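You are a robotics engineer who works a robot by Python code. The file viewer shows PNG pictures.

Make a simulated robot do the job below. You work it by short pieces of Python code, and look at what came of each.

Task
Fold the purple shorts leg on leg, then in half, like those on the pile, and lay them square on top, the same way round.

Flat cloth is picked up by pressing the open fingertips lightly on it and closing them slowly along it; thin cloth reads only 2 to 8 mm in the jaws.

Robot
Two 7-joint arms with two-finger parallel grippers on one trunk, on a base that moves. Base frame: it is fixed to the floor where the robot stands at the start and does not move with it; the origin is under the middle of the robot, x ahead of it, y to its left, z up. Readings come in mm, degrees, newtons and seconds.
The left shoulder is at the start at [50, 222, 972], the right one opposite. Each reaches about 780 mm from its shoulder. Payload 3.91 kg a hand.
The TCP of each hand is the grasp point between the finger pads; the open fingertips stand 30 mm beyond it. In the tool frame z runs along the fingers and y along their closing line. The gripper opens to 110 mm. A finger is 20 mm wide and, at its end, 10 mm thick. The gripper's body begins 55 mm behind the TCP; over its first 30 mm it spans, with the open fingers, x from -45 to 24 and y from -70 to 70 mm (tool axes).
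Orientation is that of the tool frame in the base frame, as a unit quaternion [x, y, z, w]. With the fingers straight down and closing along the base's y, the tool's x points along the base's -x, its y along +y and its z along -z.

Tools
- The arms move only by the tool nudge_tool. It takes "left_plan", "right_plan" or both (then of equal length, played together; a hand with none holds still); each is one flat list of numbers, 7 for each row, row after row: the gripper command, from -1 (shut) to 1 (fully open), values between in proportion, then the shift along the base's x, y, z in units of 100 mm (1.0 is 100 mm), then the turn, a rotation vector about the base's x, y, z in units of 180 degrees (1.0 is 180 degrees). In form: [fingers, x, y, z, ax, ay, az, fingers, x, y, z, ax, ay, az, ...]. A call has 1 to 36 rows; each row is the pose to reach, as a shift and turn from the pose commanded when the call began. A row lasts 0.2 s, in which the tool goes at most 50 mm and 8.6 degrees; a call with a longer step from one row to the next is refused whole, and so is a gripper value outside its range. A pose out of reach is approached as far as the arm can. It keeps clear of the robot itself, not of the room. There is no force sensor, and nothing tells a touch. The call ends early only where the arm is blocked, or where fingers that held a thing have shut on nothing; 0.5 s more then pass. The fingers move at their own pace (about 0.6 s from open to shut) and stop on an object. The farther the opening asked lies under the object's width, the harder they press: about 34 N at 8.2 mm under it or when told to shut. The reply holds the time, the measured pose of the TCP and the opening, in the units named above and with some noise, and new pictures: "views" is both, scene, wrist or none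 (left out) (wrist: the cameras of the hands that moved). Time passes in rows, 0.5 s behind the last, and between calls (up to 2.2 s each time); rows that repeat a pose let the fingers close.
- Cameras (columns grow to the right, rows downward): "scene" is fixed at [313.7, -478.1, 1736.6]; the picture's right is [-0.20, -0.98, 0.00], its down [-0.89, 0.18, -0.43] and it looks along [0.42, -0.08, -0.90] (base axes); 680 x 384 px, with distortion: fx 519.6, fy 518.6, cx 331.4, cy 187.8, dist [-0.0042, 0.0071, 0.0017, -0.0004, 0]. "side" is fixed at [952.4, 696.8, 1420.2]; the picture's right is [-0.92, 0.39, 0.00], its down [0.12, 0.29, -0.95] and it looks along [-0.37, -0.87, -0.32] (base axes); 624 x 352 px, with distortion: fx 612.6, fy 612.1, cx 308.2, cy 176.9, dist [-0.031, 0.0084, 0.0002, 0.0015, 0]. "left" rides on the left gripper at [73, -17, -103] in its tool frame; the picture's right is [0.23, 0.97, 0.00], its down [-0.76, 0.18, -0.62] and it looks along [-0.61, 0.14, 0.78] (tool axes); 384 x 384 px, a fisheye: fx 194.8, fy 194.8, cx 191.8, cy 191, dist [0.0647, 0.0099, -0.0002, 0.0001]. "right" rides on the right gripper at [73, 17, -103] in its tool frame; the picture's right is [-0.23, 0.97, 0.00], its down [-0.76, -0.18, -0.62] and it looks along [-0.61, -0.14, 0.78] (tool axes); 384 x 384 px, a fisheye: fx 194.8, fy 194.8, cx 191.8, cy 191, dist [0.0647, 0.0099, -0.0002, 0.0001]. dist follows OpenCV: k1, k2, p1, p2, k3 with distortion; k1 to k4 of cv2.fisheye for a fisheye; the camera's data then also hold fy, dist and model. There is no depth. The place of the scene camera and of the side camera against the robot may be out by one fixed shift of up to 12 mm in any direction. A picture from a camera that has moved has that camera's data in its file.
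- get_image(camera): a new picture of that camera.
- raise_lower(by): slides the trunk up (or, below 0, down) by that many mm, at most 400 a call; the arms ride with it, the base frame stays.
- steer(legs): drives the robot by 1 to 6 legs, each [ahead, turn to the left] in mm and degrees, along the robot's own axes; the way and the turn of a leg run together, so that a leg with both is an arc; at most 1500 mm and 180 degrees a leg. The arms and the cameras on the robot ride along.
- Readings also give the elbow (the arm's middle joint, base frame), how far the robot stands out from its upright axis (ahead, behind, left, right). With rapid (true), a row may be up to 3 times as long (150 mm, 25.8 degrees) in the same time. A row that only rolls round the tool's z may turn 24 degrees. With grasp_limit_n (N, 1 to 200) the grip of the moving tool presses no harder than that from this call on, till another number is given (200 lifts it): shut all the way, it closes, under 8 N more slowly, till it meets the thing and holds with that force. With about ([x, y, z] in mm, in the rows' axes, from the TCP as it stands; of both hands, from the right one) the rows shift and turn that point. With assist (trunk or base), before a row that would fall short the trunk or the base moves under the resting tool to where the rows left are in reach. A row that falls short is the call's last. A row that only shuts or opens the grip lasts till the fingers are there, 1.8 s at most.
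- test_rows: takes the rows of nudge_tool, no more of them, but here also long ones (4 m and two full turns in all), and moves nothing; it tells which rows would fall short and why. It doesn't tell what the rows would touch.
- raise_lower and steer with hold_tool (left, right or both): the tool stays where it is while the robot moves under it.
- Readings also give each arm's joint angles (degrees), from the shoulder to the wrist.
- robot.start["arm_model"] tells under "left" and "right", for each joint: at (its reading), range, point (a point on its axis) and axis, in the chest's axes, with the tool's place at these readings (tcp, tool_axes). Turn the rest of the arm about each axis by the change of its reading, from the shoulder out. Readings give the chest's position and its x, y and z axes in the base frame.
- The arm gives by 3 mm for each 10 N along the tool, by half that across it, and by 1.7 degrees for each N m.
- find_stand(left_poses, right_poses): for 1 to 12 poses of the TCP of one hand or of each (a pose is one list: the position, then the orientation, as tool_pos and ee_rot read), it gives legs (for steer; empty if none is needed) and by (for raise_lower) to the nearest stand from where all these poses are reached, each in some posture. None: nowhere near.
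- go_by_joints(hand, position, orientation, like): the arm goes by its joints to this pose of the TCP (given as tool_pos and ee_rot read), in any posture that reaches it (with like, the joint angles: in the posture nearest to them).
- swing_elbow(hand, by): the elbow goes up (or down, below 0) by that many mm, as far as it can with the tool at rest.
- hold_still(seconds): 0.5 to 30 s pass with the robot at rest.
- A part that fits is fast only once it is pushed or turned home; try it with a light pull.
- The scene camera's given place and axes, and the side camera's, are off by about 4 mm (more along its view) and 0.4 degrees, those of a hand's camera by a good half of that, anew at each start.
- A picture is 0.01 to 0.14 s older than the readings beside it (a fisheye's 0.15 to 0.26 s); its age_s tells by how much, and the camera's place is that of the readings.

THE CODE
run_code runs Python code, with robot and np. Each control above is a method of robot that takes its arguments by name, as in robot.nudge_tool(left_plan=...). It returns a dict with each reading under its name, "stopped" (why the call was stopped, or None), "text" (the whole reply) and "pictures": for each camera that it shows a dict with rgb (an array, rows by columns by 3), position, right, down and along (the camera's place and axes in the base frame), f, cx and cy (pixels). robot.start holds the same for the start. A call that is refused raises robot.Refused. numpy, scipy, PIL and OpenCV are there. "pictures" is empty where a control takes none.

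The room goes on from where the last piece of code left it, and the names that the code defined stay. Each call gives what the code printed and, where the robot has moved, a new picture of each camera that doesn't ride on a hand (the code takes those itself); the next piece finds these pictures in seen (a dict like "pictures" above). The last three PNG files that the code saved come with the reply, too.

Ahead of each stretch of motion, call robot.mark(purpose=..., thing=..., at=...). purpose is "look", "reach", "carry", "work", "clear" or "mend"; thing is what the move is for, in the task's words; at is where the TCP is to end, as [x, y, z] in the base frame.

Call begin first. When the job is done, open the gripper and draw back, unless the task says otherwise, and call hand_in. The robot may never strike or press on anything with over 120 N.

Request:
begin()

```text
The code runs in /workdir/runs/start0.
time: 0.0
left_tool_pos: [432.5, -6.6, 1079.7]
left_ee_rot: [0.0, 1.0, 0.002, 0.0]
left_opening: 110.0
left_joint angles: [143.6, -2.5, -122.2, 55.9, -29.5, 99.7, -132.8]
left_elbow: [234.0, 193.0, 1205.0]
right_tool_pos: [312.6, -440.1, 1036.4]
right_ee_rot: [0.0, 1.0, 0.0, 0.0]
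right_opening: 110.0
right_joint angles: [153.1, -12.0, 112.7, 95.0, 29.4, 85.4, 113.0]
right_elbow: [190.0, -178.0, 1232.0]
trunk travel left (down, up): [-214.0, 268.0]
robot x, y, heading: [2.3, -0.5, -0.2]
stands out: [480.0, 290.0, 290.0, 510.0]
chest position: [0.0, -0.0, 972.2]
chest axes: [[1.0, 0.0, 0.0], [0.0, 1.0, 0.0], [0.0, 0.0, 1.0]]
at 0 s; pictures: scene, side
```

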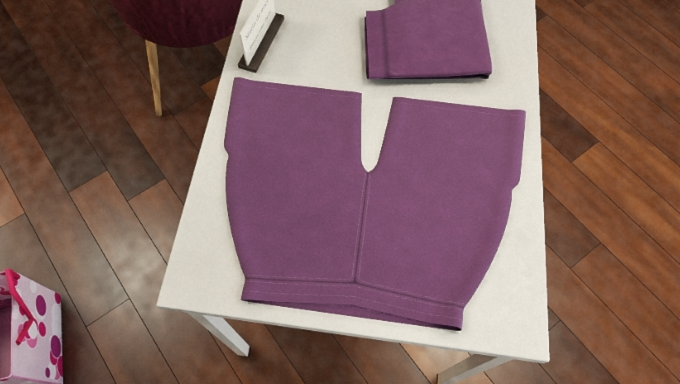

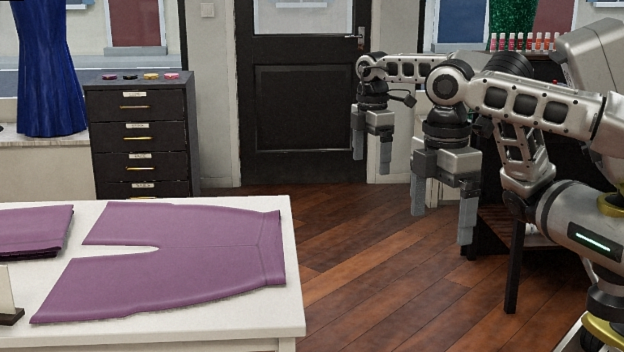

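```python
import json
from PIL import Image
print(robot.start.keys())
for k,v in robot.start.items():
    if k!='pictures': print(k, v)
P=robot.start['pictures']
for k,v in P.items():
    print(k,{a:b for a,b in v.items() if a!='rgb'})
    im=Image.fromarray(v['rgb']); im.resize((im.width*2,im.height*2),Image.LANCZOS).save(f'{k}2.png')
```

```text
dict_keys(['stopped', 'text', 'time', 'left_tool_pos', 'left_ee_rot', 'left_opening', 'left_joint angles', 'left_elbow', 'right_tool_pos', 'right_ee_rot', 'right_opening', 'right_joint angles', 'right_elbow', 'trunk travel left (down, up)', 'robot x, y, heading', 'stands out', 'chest position', 'chest axes', 'pictures', 'arm_model'])
stopped None
text time: 0.0
left_tool_pos: [432.5, -6.6, 1079.7]
left_ee_rot: [0.0, 1.0, 0.002, 0.0]
left_opening: 110.0
left_joint angles: [143.6, -2.5, -122.2, 55.9, -29.5, 99.7, -132.8]
left_elbow: [234.0, 193.0, 1205.0]
right_tool_pos: [312.6, -440.1, 1036.4]
right_ee_rot: [0.0, 1.0, 0.0, 0.0]
right_opening: 110.0
right_joint angles: [153.1, -12.0, 112.7, 95.0, 29.4, 85.4, 113.0]
right_elbow: [190.0, -178.0, 1232.0]
trunk travel left (down, up): [-214.0, 268.0]
robot x, y, heading: [2.3, -0.5, -0.2]
stands out: [480.0, 290.0, 290.0, 510.0]
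chest position: [0.0, -0.0, 972.2]
chest axes: [[1.0, 0.0, 0.0], [0.0, 1.0, 0.0], [0.0, 0.0, 1.0]]
time 0.0
left_tool_pos [432.5, -6.6, 1079.7]
left_ee_rot [0.0, 1.0, 0.002, 0.0]
left_opening 110.0
left_joint angles [143.6, -2.5, -122.2, 55.9, -29.5, 99.7, -132.8]
left_elbow [234.0, 193.0, 1205.0]
right_tool_pos [312.6, -440.1, 1036.4]
right_ee_rot [0.0, 1.0, 0.0, 0.0]
right_opening 110.0
right_joint angles [153.1, -12.0, 112.7, 95.0, 29.4, 85.4, 113.0]
right_elbow [190.0, -178.0, 1232.0]
trunk travel left (down, up) [-214.0, 268.0]
robot x, y, heading [2.3, -0.5, -0.2]
stands out [480.0, 290.0, 290.0, 510.0]
chest position [0.0, -0.0, 972.2]
chest axes [[1.0, 0.0, 0.0], [0.0, 1.0, 0.0], [0.0, 0.0, 1.0]]
arm_model {'left': {'at': [143.64, -2.46, -122.16, 55.88, -29.51, 99.68, -132.77], 'range': [[-66.0, 170.0], [-23.0, 147.0], [-147.0, 147.0], [2.0, 144.0], [-164.0, 164.0], [-115.0, 115.0], [-172.0, 172.0]], 'point': [[50.0, 157.8, 0.0], [50.0, 222.2, 0.0], [102.9, 218.4, 71.8], [234.4, 192.6, 232.5], [301.4, 134.6, 265.0], [432.4, -7.2, 297.5], [432.4, -7.0, 242.5]], 'axis': [[0.0, -1.0, 0.0], [-0.8053, 0.0, 0.5929], [-0.5924, 0.0428, -0.8045], [0.6952, 0.5318, -0.4836], [-0.6693, 0.7242, -0.1659], [0.7341, 0.679, 0.0024], [-0.0002, -0.0033, 1.0]], 'slides': [False, False, False, False, False, False, False], 'tcp': [432.5, -6.6, 107.5], 'tool_axes': [[-1.0, 0.0001, -0.0002], [0.0001, 1.0, 0.0033], [0.0002, 0.0033, -1.0]]}, 'right': {'at': [153.09, -11.99, 112.67, 94.95, 29.4, 85.44, 113.03], 'range': [[-66.0, 170.0], [-23.0, 147.0], [-147.0, 147.0], [2.0, 144.0], [-164.0, 164.0], [-115.0, 115.0], [-172.0, 172.0]], 'point': [[50.0, -157.8, 0.0], [50.0, -222.2, 0.0], [89.5, -203.7, 77.9], [190.3, -178.4, 259.5], [235.9, -260.4, 269.6], [312.4, -440.0, 254.2], [312.5, -440.0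, 199.2]], 'axis': [[0.0, -1.0, 0.0], [0.8917, 0.0, -0.4526], [0.4427, 0.2078, 0.8723], [0.7866, 0.3771, -0.489], [0.3907, -0.9171, -0.0787], [0.92, 0.3919, 0.0005], [0.0007, -0.0005, -1.0]], 'slides': [False, False, False, False, False, False, False], 'tcp': [312.6, -440.1, 64.2], 'tool_axes': [[-1.0, -0.0007, -0.0007], [-0.0007, 1.0, -0.0005], [0.0007, -0.0005, -1.0]]}}
scene {'position': array([ 313.7, -478.1, 1736.6]), 'right': array([-0.1955, -0.9807,  0.    ]), 'down': array([-0.8852,  0.1765, -0.4305]), 'along': array([ 0.4222, -0.0842, -0.9026]), 'f': 519.6, 'cx': 331.4, 'cy': 187.8, 'fy': 518.6, 'dist': array([-0.0042,  0.0071,  0.0017, -0.0004,  0.    ]), 'model': 'radial', 'age_s': 0.108}
right {'position': array([ 239.2, -423.3, 1138.9]), 'right': array([2.270e-01, 9.739e-01, 4.000e-04]), 'down': array([ 0.7601, -0.1774,  0.6251]), 'along': array([ 0.6089, -0.1417, -0.7805]), 'f': 194.8, 'cx': 191.8, 'cy': 191.0, 'fy': 194.8, 'dist': array([ 0.0647,  0.0099, -0.0002,  0.0001]), 'model': 'fisheye', 'age_s': 0.237}
left {'position': array([ 360.1,  -24.4, 1182.7]), 'right': array([-0.2265,  0.974 ,  0.0032]), 'down': array([0.7605, 0.1749, 0.6253]), 'along': array([ 0.6086,  0.1441, -0.7804]), 'f': 194.8, 'cx': 191.8, 'cy': 191.0, 'fy': 194.8, 'dist': array([ 0.0647,  0.0099, -0.0002,  0.0001]), 'model': 'fisheye', 'age_s': 0.22}
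side {'position': array([ 952.4,  696.8, 1420.2]), 'right': array([-0.9206,  0.3906,  0.    ]), 'down': array([ 0.1234,  0.2908, -0.9488]), 'along': array([-0.3706, -0.8734, -0.3159]), 'f': 612.6, 'cx': 308.2, 'cy': 176.9, 'fy': 612.1, 'dist': array([-0.031 ,  0.0084,  0.0002,  0.0015,  0.    ]), 'model': 'radial', 'age_s': 0.092}
at 0 s; pictures: right2.png, left2.png, side2.png
```

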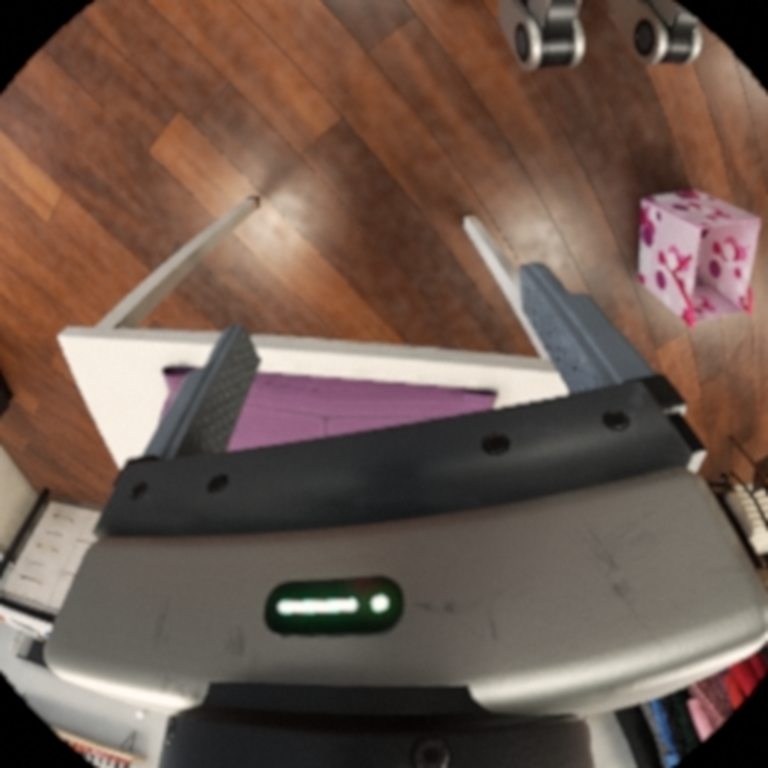

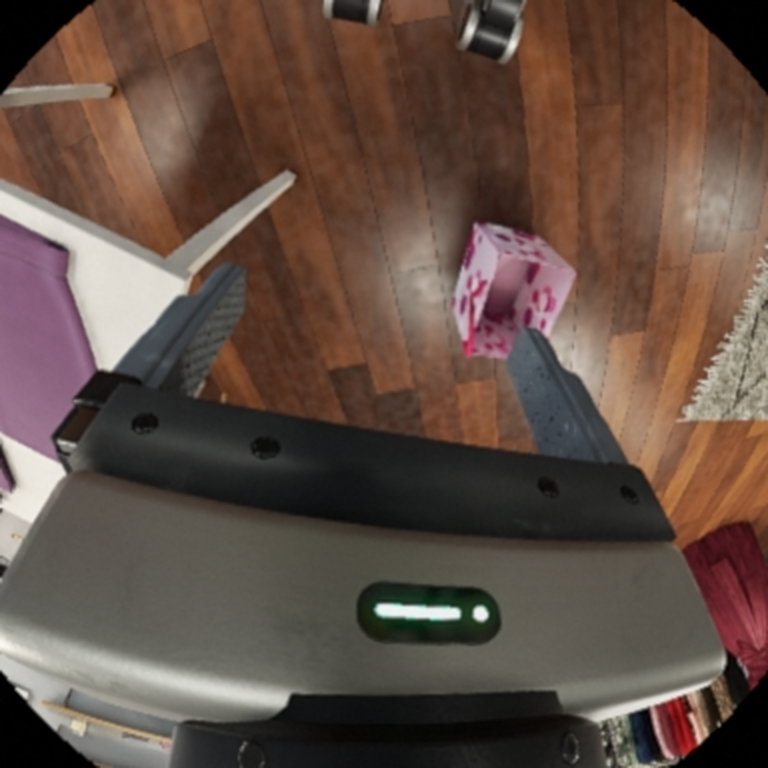

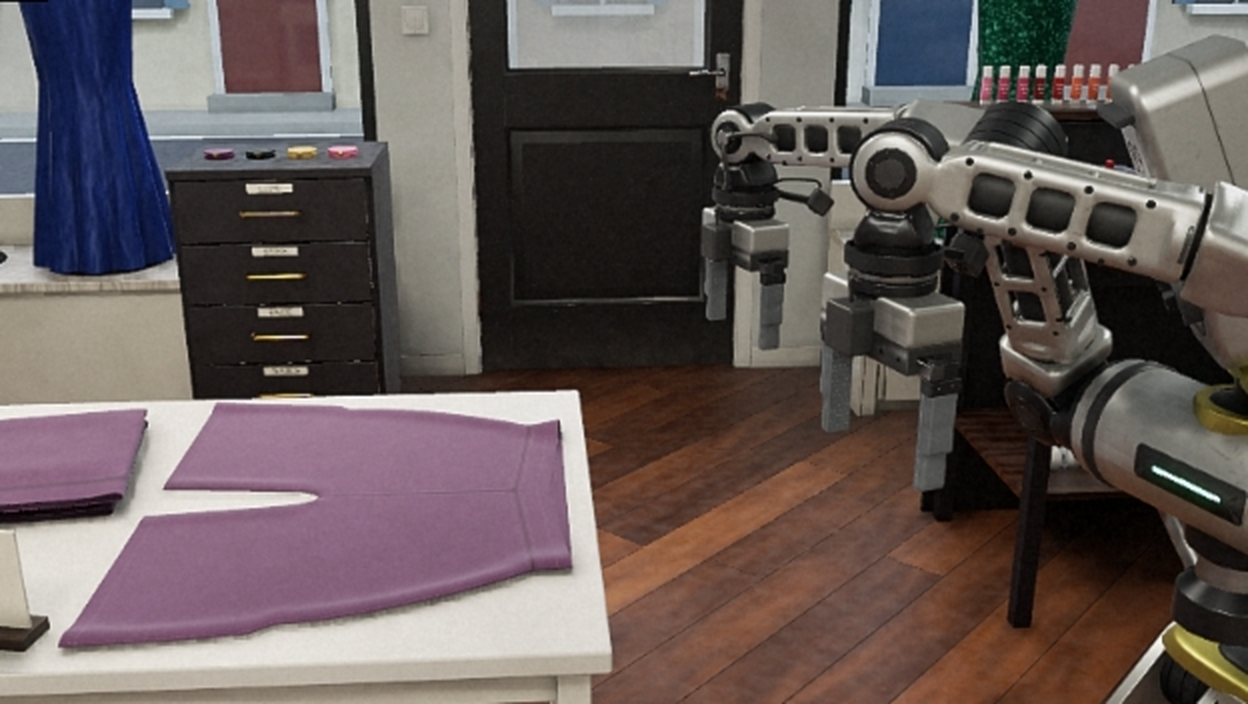

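View /workdir/runs/start0/scene2.png

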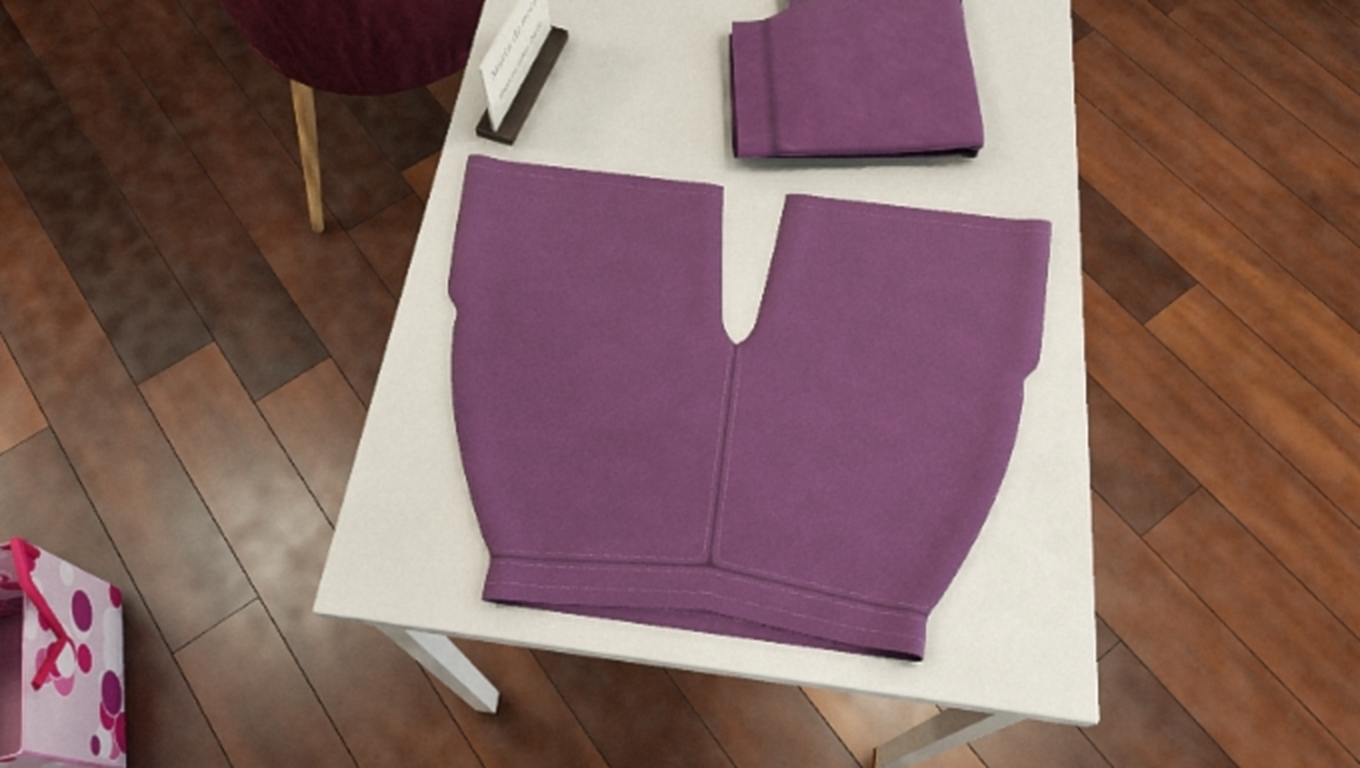

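```python
import cv2
def ray(c,uv):
    K=np.array([[c['f'],0,c['cx']],[0,c.get('fy',c['f']),c['cy']],[0,0,1.]])
    p=np.array(uv,float).reshape(-1,1,2)
    if c.get('model')=='fisheye': n=cv2.fisheye.undistortPoints(p,K,np.array(c['dist'],float))
    else: n=cv2.undistortPoints(p,K,np.array(c['dist'],float))
    n=n.reshape(-1,2)
    d=n[:,:1]*c['right']+n[:,1:]*c['down']+c['along']
    return d/np.linalg.norm(d,axis=1,keepdims=True)
def proj(c,X):
    X=np.array(X,float).reshape(-1,3)-c['position']
    x=X@c['right'];y=X@c['down'];z=X@c['along']
    k=c['dist']
    if c.get('model')=='fisheye':
        r=np.hypot(x,y)+1e-9;th=np.arctan2(r,z)
        td=th*(1+k[0]*th**2+k[1]*th**4+k[2]*th**6+k[3]*th**8)
        a=x/r*td;b=y/r*td
    else:
        x=x/z;y=y/z;r2=x*x+y*y;s=1+k[0]*r2+k[1]*r2**2+k[4]*r2**3
        a=x*s+2*k[2]*x*y+k[3]*(r2+2*x*x);b=y*s+k[2]*(r2+2*y*y)+2*k[3]*x*y
    return np.stack([a*c['f']+c['cx'],b*c.get('fy',c['f'])+c['cy']],1)
def onz(c,uv,z):
    d=ray(c,uv);t=(z-c['position'][2])/d[:,2]
    return c['position']+d*t[:,None]
def tri(*obs):
    A=np.zeros((3,3));b=np.zeros(3)
    for c,uv in obs:
        d=ray(c,uv)[0];M=np.eye(3)-np.outer(d,d);A+=M;b+=M@c['position']
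    X=np.linalg.solve(A,b)
    return X.round(1),[np.round(proj(c,X)[0]-uv,1) for c,uv in obs]
def avg(cam,n=6):
    L=[robot.get_image(camera=cam)['pictures'][cam] for i in range(n)]
    c=dict(L[-1]);c['rgb']=np.mean([l['rgb'] for l in L],0).round().astype(np.uint8);return c
def crop(c,box,s,name,gamma=1.0):
    im=Image.fromarray((255*(c['rgb']/255.)**gamma).astype(np.uint8)).crop(box);im=im.resize((im.width*s,im.height*s),Image.BICUBIC);im.save(name)
S0=avg('scene');D0=avg('side');R0=avg('right');L0=avg('left')
crop(S0,(340,0,520,110),7,'a.png',0.7)
crop(D0,(0,180,130,290),9,'b.png',0.7)
crop(D0,(0,180,320,352),4,'c.png',0.8)
for n,a,b in [('tblNL',(156.7,305),(305,327)),('tblNR',(549,360),(289,195.3)),('crotch',(368.5,171.5),(159,248)),('hemLo',(234.5,77.5),(29.5,322.5)),('hemLi',(361,93),(71,259)),('hemRi',(393.5,97),(81.5,244)),('hemRo',(525,110),(108,201)),('wL',(241.5,299),(285,283)),('wR',(461,329),(279.5,210))]:
    print(n,tri((S0,a),(D0,b)))
```

```text
tblNL (array([ 578.8, -210. ,  803. ]), [array([-0.9,  2.4]), array([-2.3, -0.3])])
tblNR (array([ 353.1, -864.6,  807.9]), [array([-0.2,  1.5]), array([-0.8, -0.2])])
crotch (array([ 766. , -643.8,  810.1]), [array([-0.1,  1. ]), array([-0.8, -0.4])])
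hemLo (array([1047.2, -407.5,  812.2]), [array([-0.1,  1.6]), array([-1.8, -0.9])])
hemLi (array([ 960.3, -672.6,  804.9]), [array([-0. ,  0.6]), array([-0.5, -0.3])])
hemRi (array([ 932.8, -738. ,  809.8]), [array([-0.1,  0.6]), array([-0.5, -0.3])])
hemRo (array([  844.1, -1002.5,   814.2]), [array([-0. ,  0.3]), array([-0.2, -0.1])])
wL (array([ 558.1, -362.6,  813.8]), [array([-0.5,  1.6]), array([-1.4, -0.3])])
wR (array([ 431.5, -729.1,  822.9]), [array([-0.1,  0.7]), array([-0.4, -0.1])])
at 0 s; pictures: a.png, b.png, c.png
```

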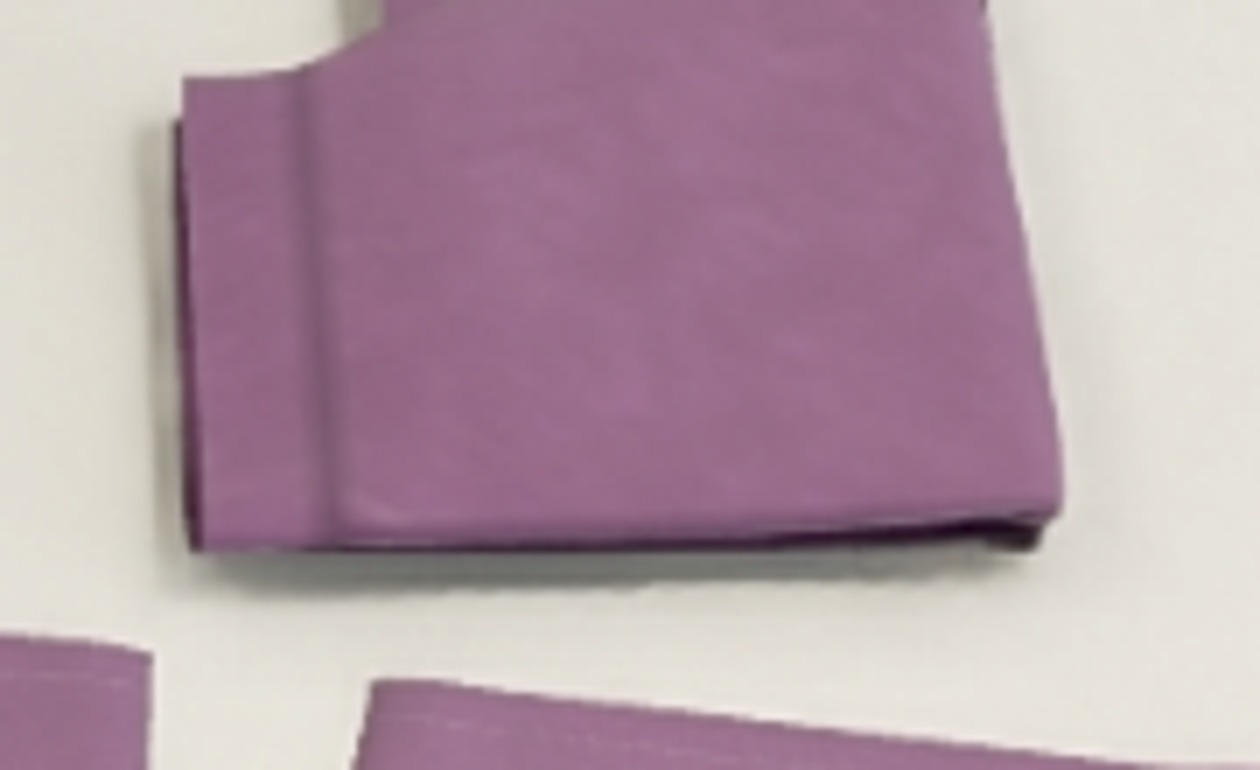

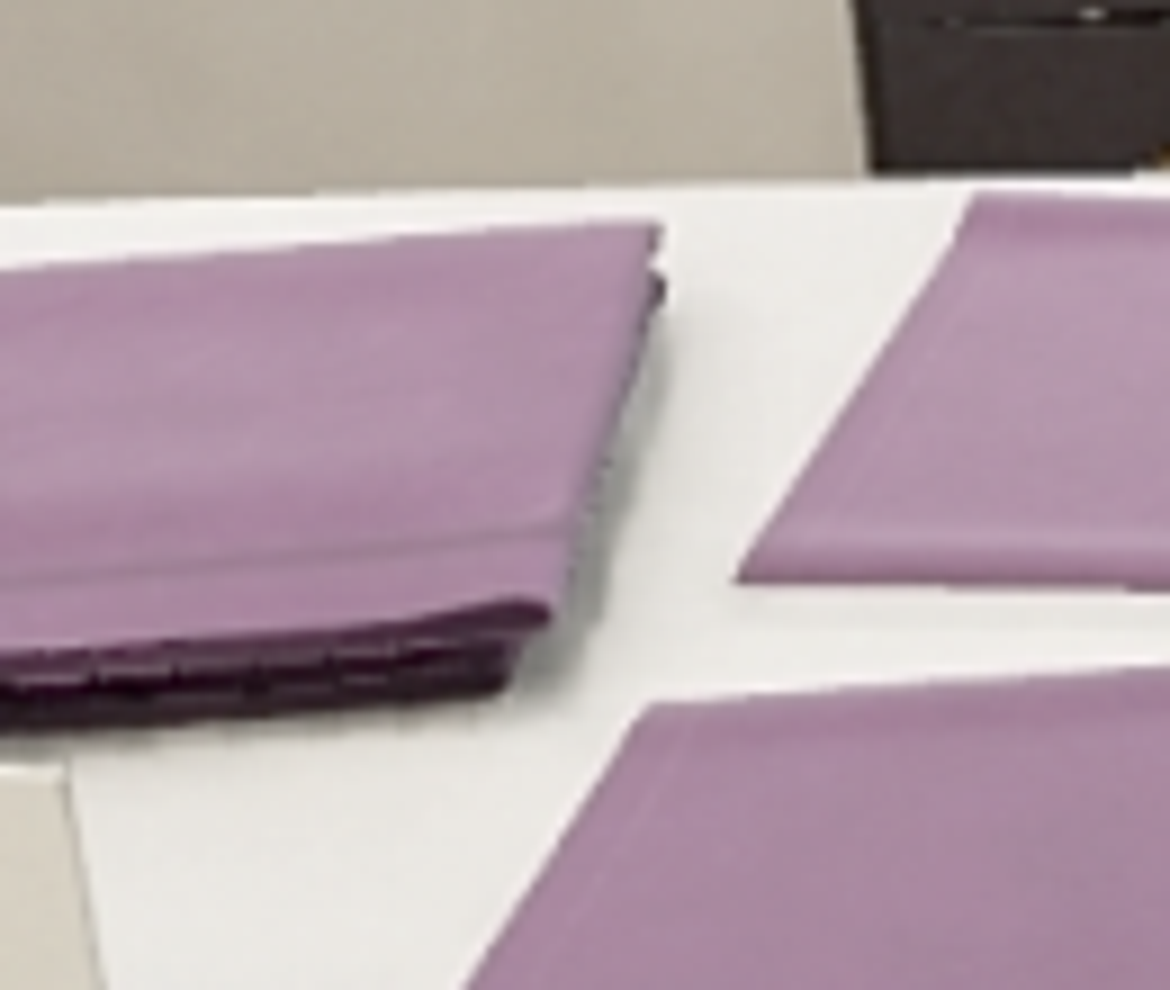

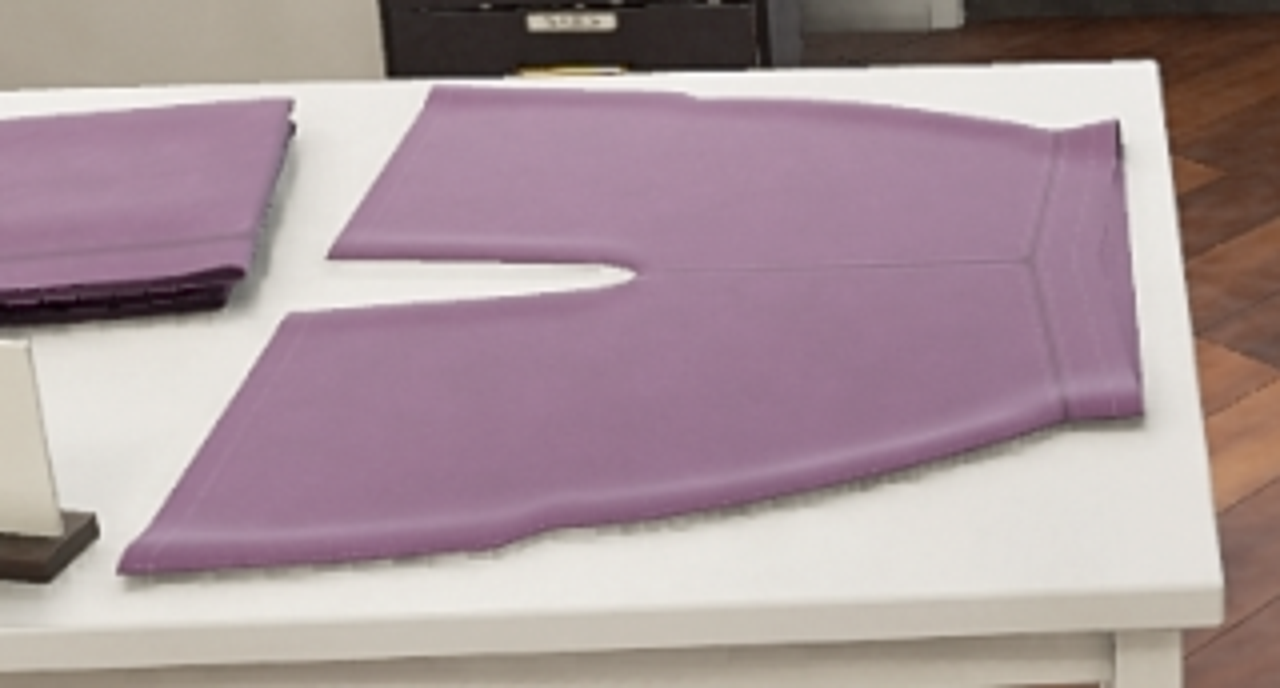

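```python
from PIL import ImageDraw
TH=np.radians(-19.0)
eu=np.array([np.cos(TH),np.sin(TH),0]);ev=np.array([-np.sin(TH),np.cos(TH),0]);ez=np.array([0,0,1.])
O=np.array([466.,-537.3,0])
def W(u,v,z): return O+u*eu+v*ev+z*ez
def T(X):
    X=np.array(X,float)-O; return np.stack([X@eu,X@ev,X@ez],-1).round(1)
def top(c,z,name,ur=(-50,1000),vr=(-420,420),s=1.0,gamma=0.8,grid=50,marks=()):
    us=np.arange(ur[1],ur[0],-1/s);vs=np.arange(vr[1],vr[0],-1/s)
    U,V=np.meshgrid(us,vs,indexing='ij')
    X=O+U[...,None]*eu+V[...,None]*ev+z*ez
    p=proj(c,X.reshape(-1,3)).reshape(*U.shape,2).astype(np.float32)
    im=cv2.remap((255*(c['rgb']/255.)**gamma).astype(np.uint8),p[...,0],p[...,1],cv2.INTER_CUBIC)
    raw=im.copy()
    im=Image.fromarray(im);d=ImageDraw.Draw(im,'RGBA')
    if grid:
        for u in range(int(np.ceil(ur[0]/grid)*grid),ur[1],grid):
            y=(ur[1]-u)*s;d.line([(0,y),(im.width,y)],fill=(0,255,255,90 if u%100==0 else 40));d.text((2,y),str(u),fill=(255,255,0,255))
        for v in range(int(np.ceil(vr[0]/grid)*grid),vr[1],grid):
            x=(vr[1]-v)*s;d.line([(x,0),(x,im.height)],fill=(0,255,255,90 if v%100==0 else 40));d.text((x+2,2),str(v),fill=(255,0,0,255))
    for m in marks:
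        x=(vr[1]-m[1])*s;y=(ur[1]-m[0])*s;d.ellipse([x-3,y-3,x+3,y+3],outline=(0,255,0,255))
    if name: im.save(name)
    return raw
top(S0,810,'a.png',s=1.2);top(D0,810,'b.png',s=1.2)
for n,a,b in [('pile near-left top',(369,78),(61,247)),('pile near-right top',(491,73),(73,204.5)),('pile NL bottom',(367.5,78.5),(56,256.5))]:
    X,e=tri((S0,a),(D0,b));print(n,X,T(X),e)
```

```text
pile near-left top [ 978.2 -693.   829.4] [535.   19.5 829.4] [array([-0. ,  0.6]), array([-0.5, -0.3])]
pile near-right top [ 937.4 -952.9  834.9] [ 581.  -239.5  834.9] [array([-0. ,  0.1]), array([-0.1, -0.1])]
pile NL bottom [ 992.2 -694.2  808. ] [548.6  23.  808. ] [array([-0.1,  1. ]), array([-0.9, -0.5])]
at 0 s; pictures: a.png, b.png
```

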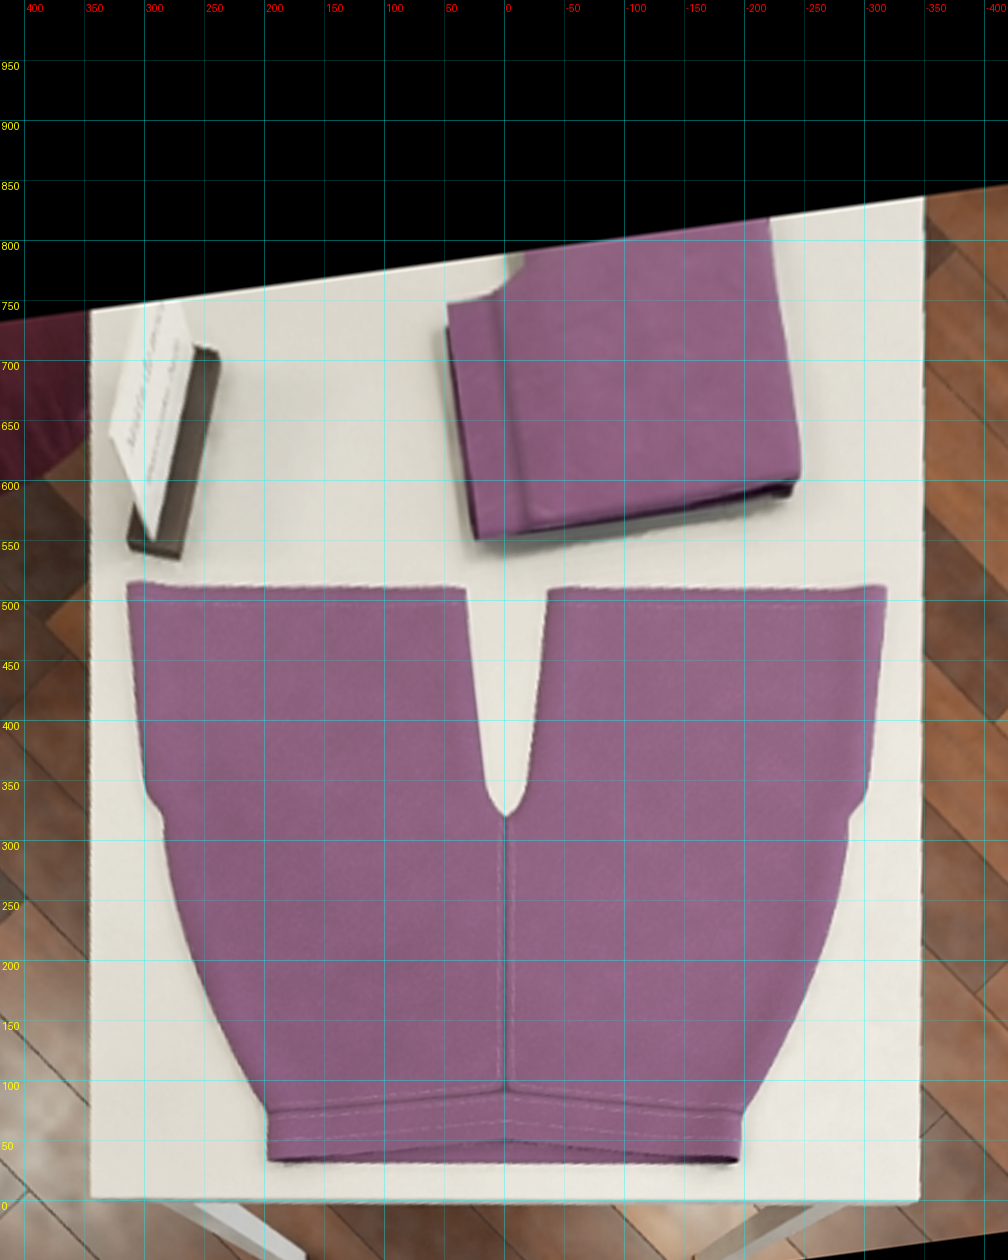

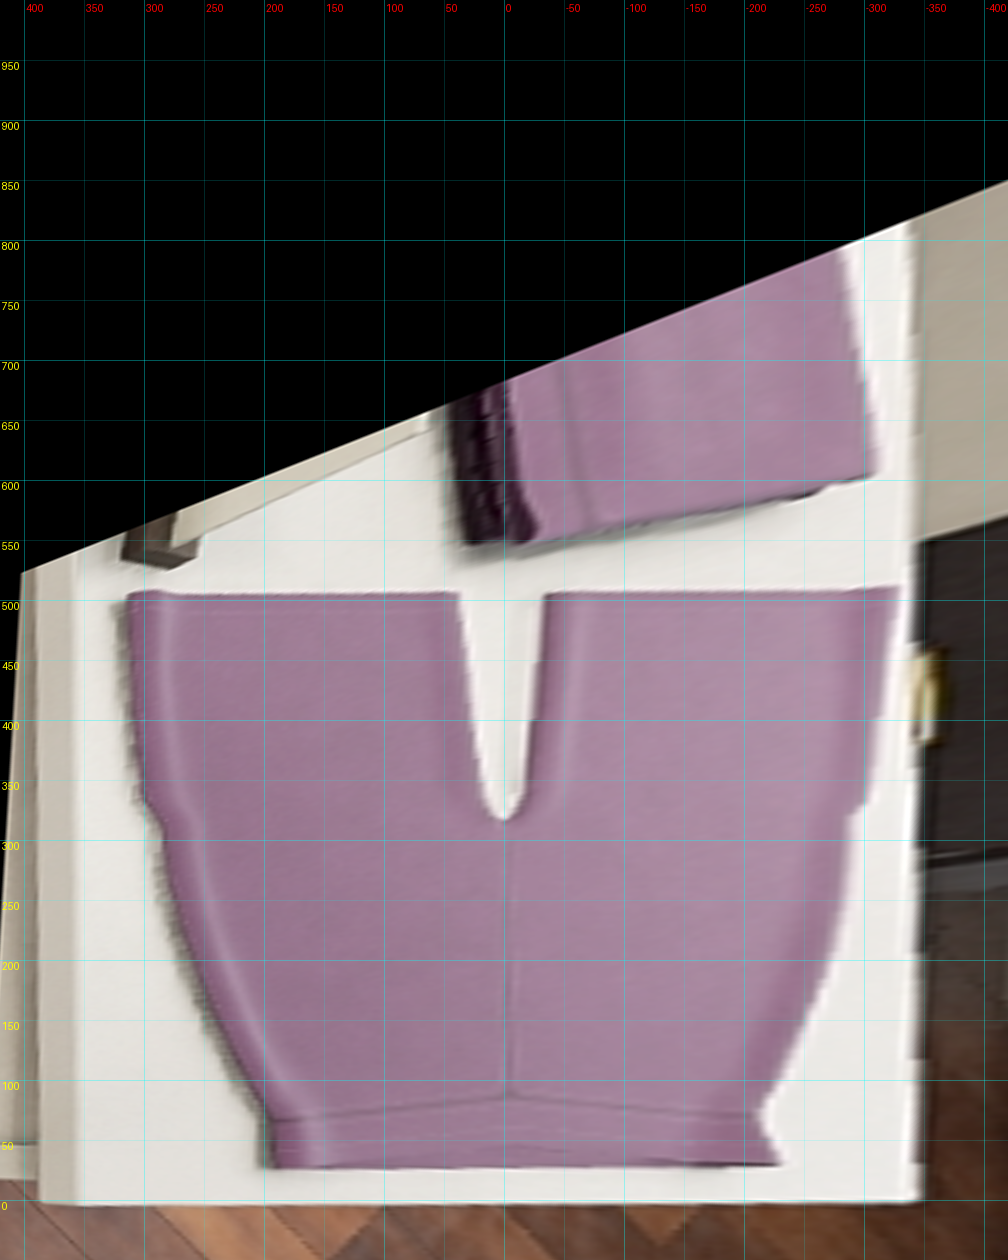

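```python
crop(D0,(400,0,624,352),4,'a.png',0.6)
print('wheels R',onz(R0,[(275,25),(335,22)],40).round(),'L',onz(L0,[(176,3),(246,18)],40).round())
print('legs',T(onz(R0,[(128,101),(235,109)],0)),T(onz(L0,[(55,45),(146,88)],0)),T(onz(S0,[(245,355),(441,383)],0)))
print('robot',T([0,0,0]), 'scene cam',T(S0['position']),'side',T(D0['position']))
a=top(S0,0,'b.png',ur=(-900,1700),vr=(-1400,1400),s=0.4,grid=200)
a=top(D0,0,'c.png',ur=(-1500,1700),vr=(-3000,800),s=0.3,grid=200)
```

```text
wheels R [[151.  27.  40.]
 [140. 389.  40.]] L [[ 110. -159.   40.]
 [  91.  200.   40.]]
legs [[  24.7 -311.4    0. ]
 [  16.6  316.8    0. ]] [[  26.4 -312.7    0. ]
 [  23.4  321.9    0. ]] [[  30.8  312.2    0. ]
 [  30.5 -314.6    0. ]]
robot [-615.5  356.3    0. ] scene cam [-163.3    6.4 1736.6] side [  58.1 1325.2 1420.2]
at 0 s; pictures: a.png, b.png, c.png
```

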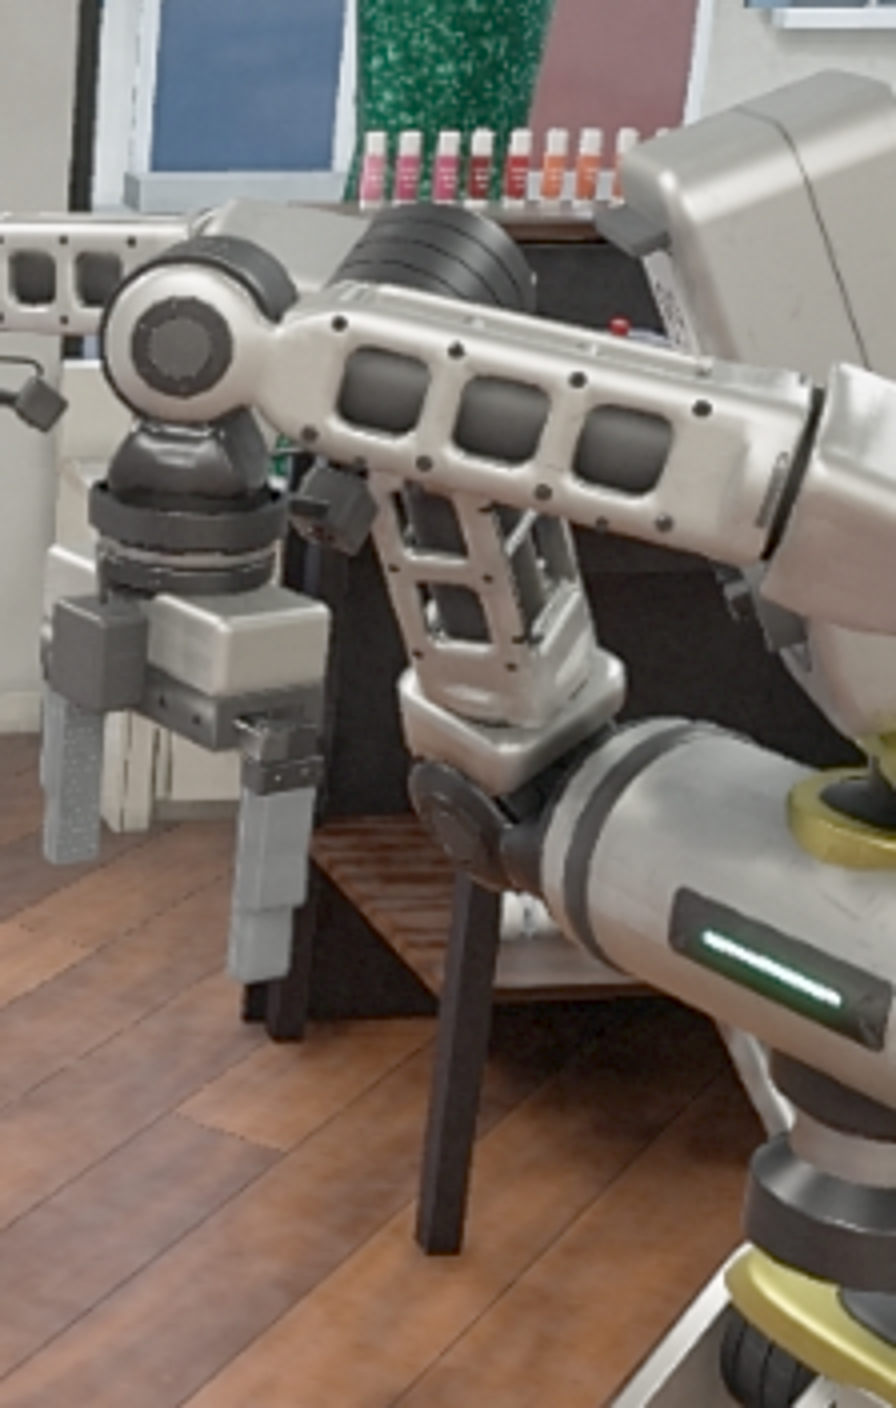

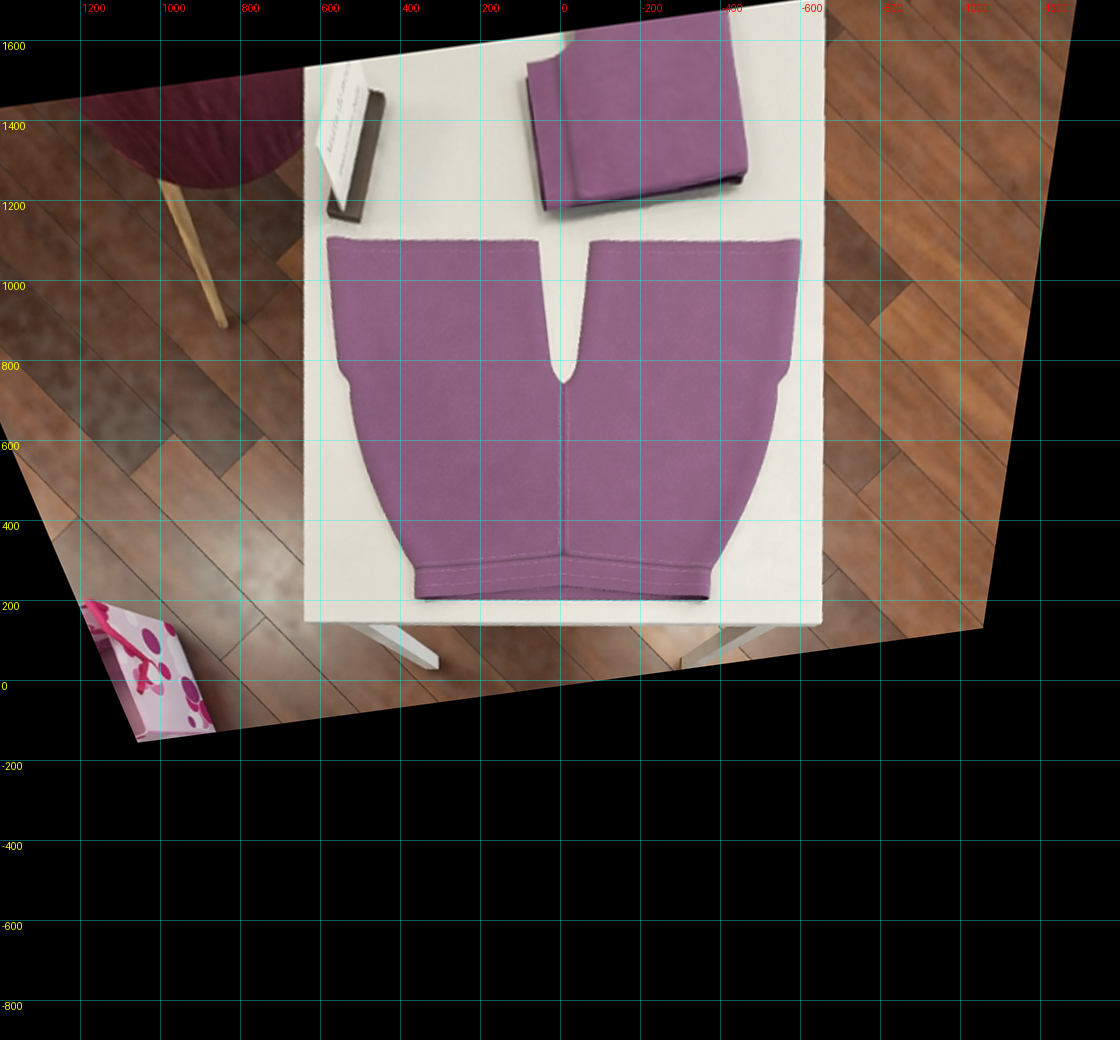

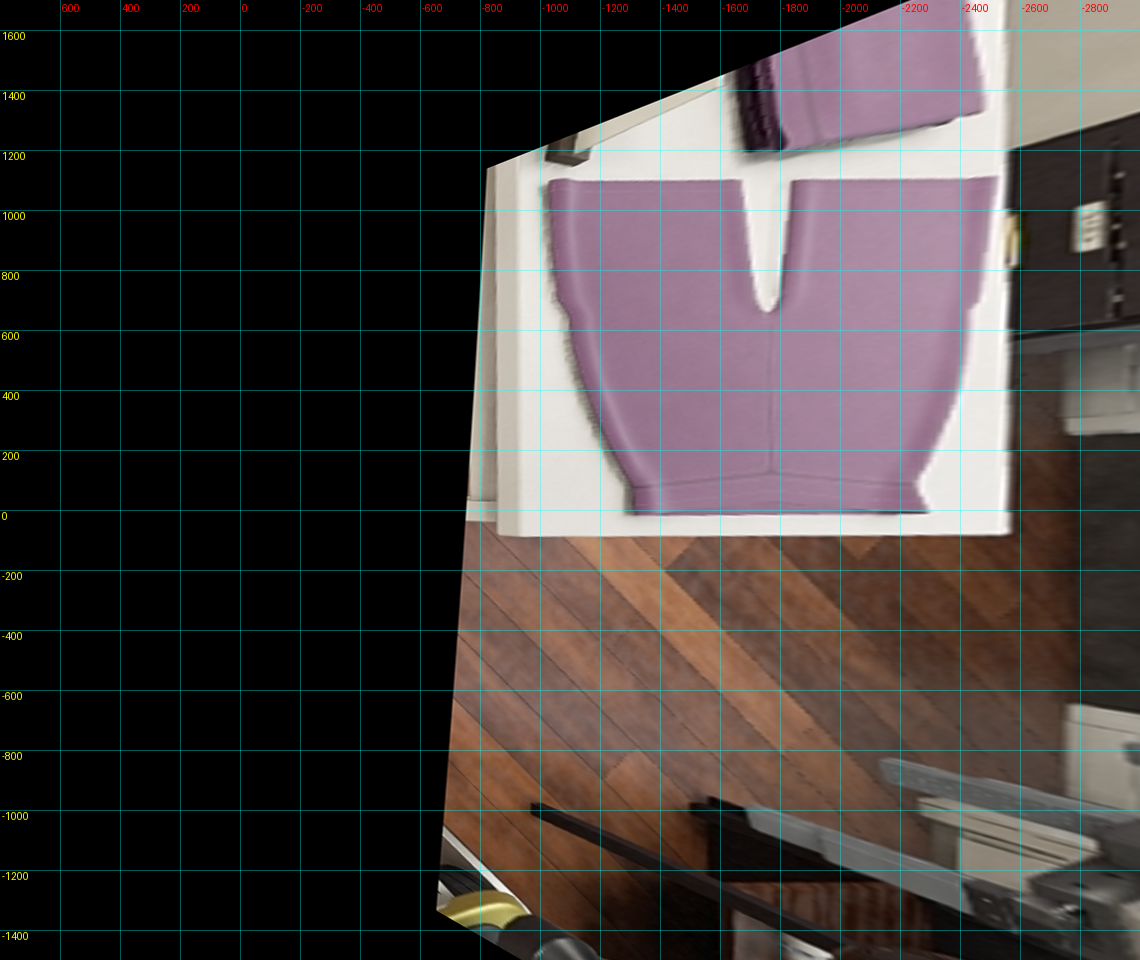

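```python
crop(R0,(230,0,384,80),8,'a.png',0.6);crop(L0,(140,0,294,80),8,'b.png',0.6)
print(tri((R0,(275,24)),(L0,(176,1))),tri((R0,(334,21)),(L0,(245,19))))
def ony(c,uv,y):
    d=ray(c,uv);t=(y-c['position'][1])/d[:,1];return (c['position']+d*t[:,None]).round()
for n,p in [('led',(594,243)),('chestfront',(570,250)),('waist',(588,295)),('yellow',(582,318)),('white',(553,351)),('tire',(581,340))]:
    print(n,[ony(D0,[p],y)[0] for y in (-200,-100,0,100)])
print([m for m in dir(robot) if not m.startswith('_')])
```

```text
(array([ 178. , -118.4,  393.9]), [array([-0.1,  0.6]), array([ 0.3, -0.6])]) (array([171.2, 132.1, 379. ]), [array([-0.4,  1.2]), array([ 0.7, -1. ])])
led [array([-121., -200.,  850.]), array([  -1., -100.,  914.]), array([118.,   0., 977.]), array([ 238.,  100., 1041.])]
chestfront [array([ -51., -200.,  846.]), array([  61., -100.,  910.]), array([173.,   0., 974.]), array([ 285.,  100., 1038.])]
waist [array([-129., -200.,  717.]), array([  -9., -100.,  795.]), array([112.,   0., 874.]), array([233., 100., 952.])]
yellow [array([-122., -200.,  658.]), array([  -2., -100.,  743.]), array([117.,   0., 828.]), array([237., 100., 913.])]
white [array([ -46., -200.,  589.]), array([  66., -100.,  681.]), array([177.,   0., 774.]), array([288., 100., 867.])]
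tire [array([-131., -200.,  596.]), array([ -10., -100.,  688.]), array([111.,   0., 780.]), array([231., 100., 872.])]
['Refused', 'start']
at 0 s; pictures: a.png, b.png
```

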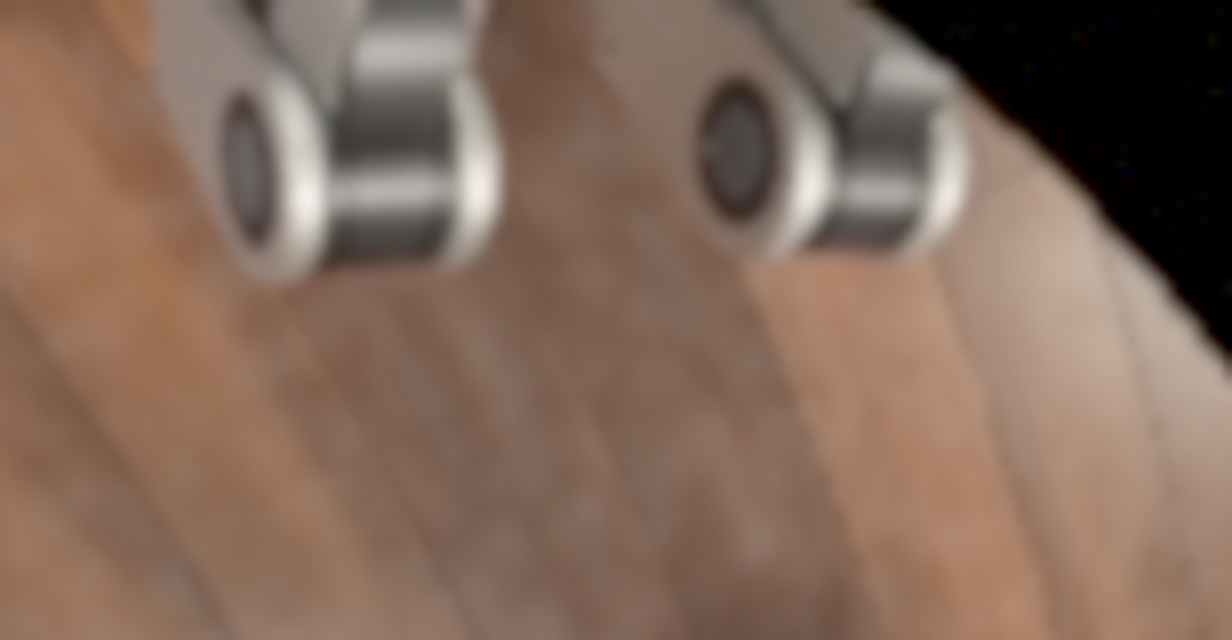

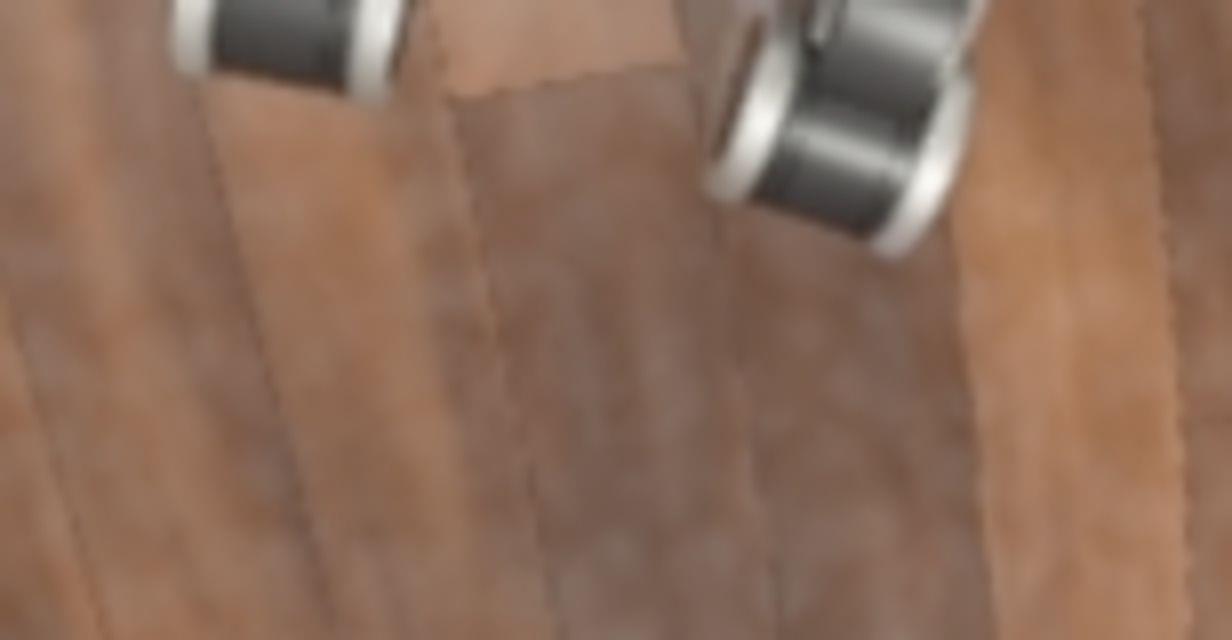

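```python
from scipy.spatial.transform import Rotation as Rot, Slerp
from scipy.optimize import least_squares
AM=robot.start['arm_model']
def fk(h,q,full=False):
    m=AM[h];R=np.eye(3);t=np.zeros(3);pts=[]
    for i in range(7):
        a=np.array(m['axis'][i]);a=a/np.linalg.norm(a);p=np.array(m['point'][i])
        pts.append(R@p+t)
        Ri=Rot.from_rotvec(a*np.radians(q[i]-m['at'][i])).as_matrix()
        t=t+R@(p-Ri@p);R=R@Ri
    P=R@np.array(m['tcp'])+t;Q=R@np.array(m['tool_axes']).T
    return (P,Q,np.array(pts)) if full else (P,Q)
for h in ('left','right'):
    q=np.array(AM[h]['at'])
    for j4 in (2,10,20,30,40,144):
        q[3]=j4;p=fk(h,q,True)[2];print(h,j4,np.linalg.norm(p[5]-p[1]).round(),end='; ')
    print()
    print(fk(h,[0,0,0,2,0,0,0],True)[2].round(),fk(h,[0,0,0,2,0,0,0])[1].round(2))
def ik(h,P,Q,q0,w=0.02):
    m=AM[h];lo,hi=np.array(m['range']).T
    def f(q):
        p,r=fk(h,q);return np.r_[p-P,Rot.from_matrix(r@Q.T).as_rotvec()*300,w*(q-q0)]
    s=least_squares(f,np.clip(q0,lo+1.1,hi-1.1),bounds=(lo+1,hi-1));return s.x,np.linalg.norm(s.fun[:6])
crop(R0,(10,130,300,230),5,'a.png',0.8);crop(L0,(0,70,130,260),6,'b.png',0.8)
for n,X in [('NL',[578.8,-210,803]),('NR',[353.1,-864.6,807.9]),('wL',[558.1,-362.6,813.8]),('wR',[431.5,-729.1,822.9])]:
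    print(n,((proj(R0,X)[0]-[10,130])*5).round(),((proj(L0,X)[0]-[0,70])*6).round())
```

```text
left 2 586.0; left 10 587.0; left 20 584.0; left 30 576.0; left 40 564.0; left 144 219.0; 
[[  50.  158.    0.]
 [  50.  222.    0.]
 [  50.  222.  -89.]
 [  70.  222. -298.]
 [  53.  222. -390.]
 [  60.  222. -586.]
 [  62.  222. -641.]] [[-1.   -0.    0.03]
 [-0.    1.    0.  ]
 [-0.03  0.   -1.  ]]
right 2 586.0; right 10 587.0; right 20 584.0; right 30 576.0; right 40 564.0; right 144 219.0; 
[[  50. -158.    0.]
 [  50. -222.    0.]
 [  50. -222.  -89.]
 [  70. -222. -298.]
 [  53. -222. -390.]
 [  60. -222. -586.]
 [  62. -222. -641.]] [[-1.    0.    0.03]
 [ 0.    1.    0.  ]
 [-0.03  0.   -1.  ]]
NL [1482.  326.] [538. 452.]
NR [ 93. 220.] [-553.  -79.]
wL [1193.  366.] [185. 368.]
wR [354. 311.] [-423.   69.]
at 0 s; pictures: a.png, b.png
```

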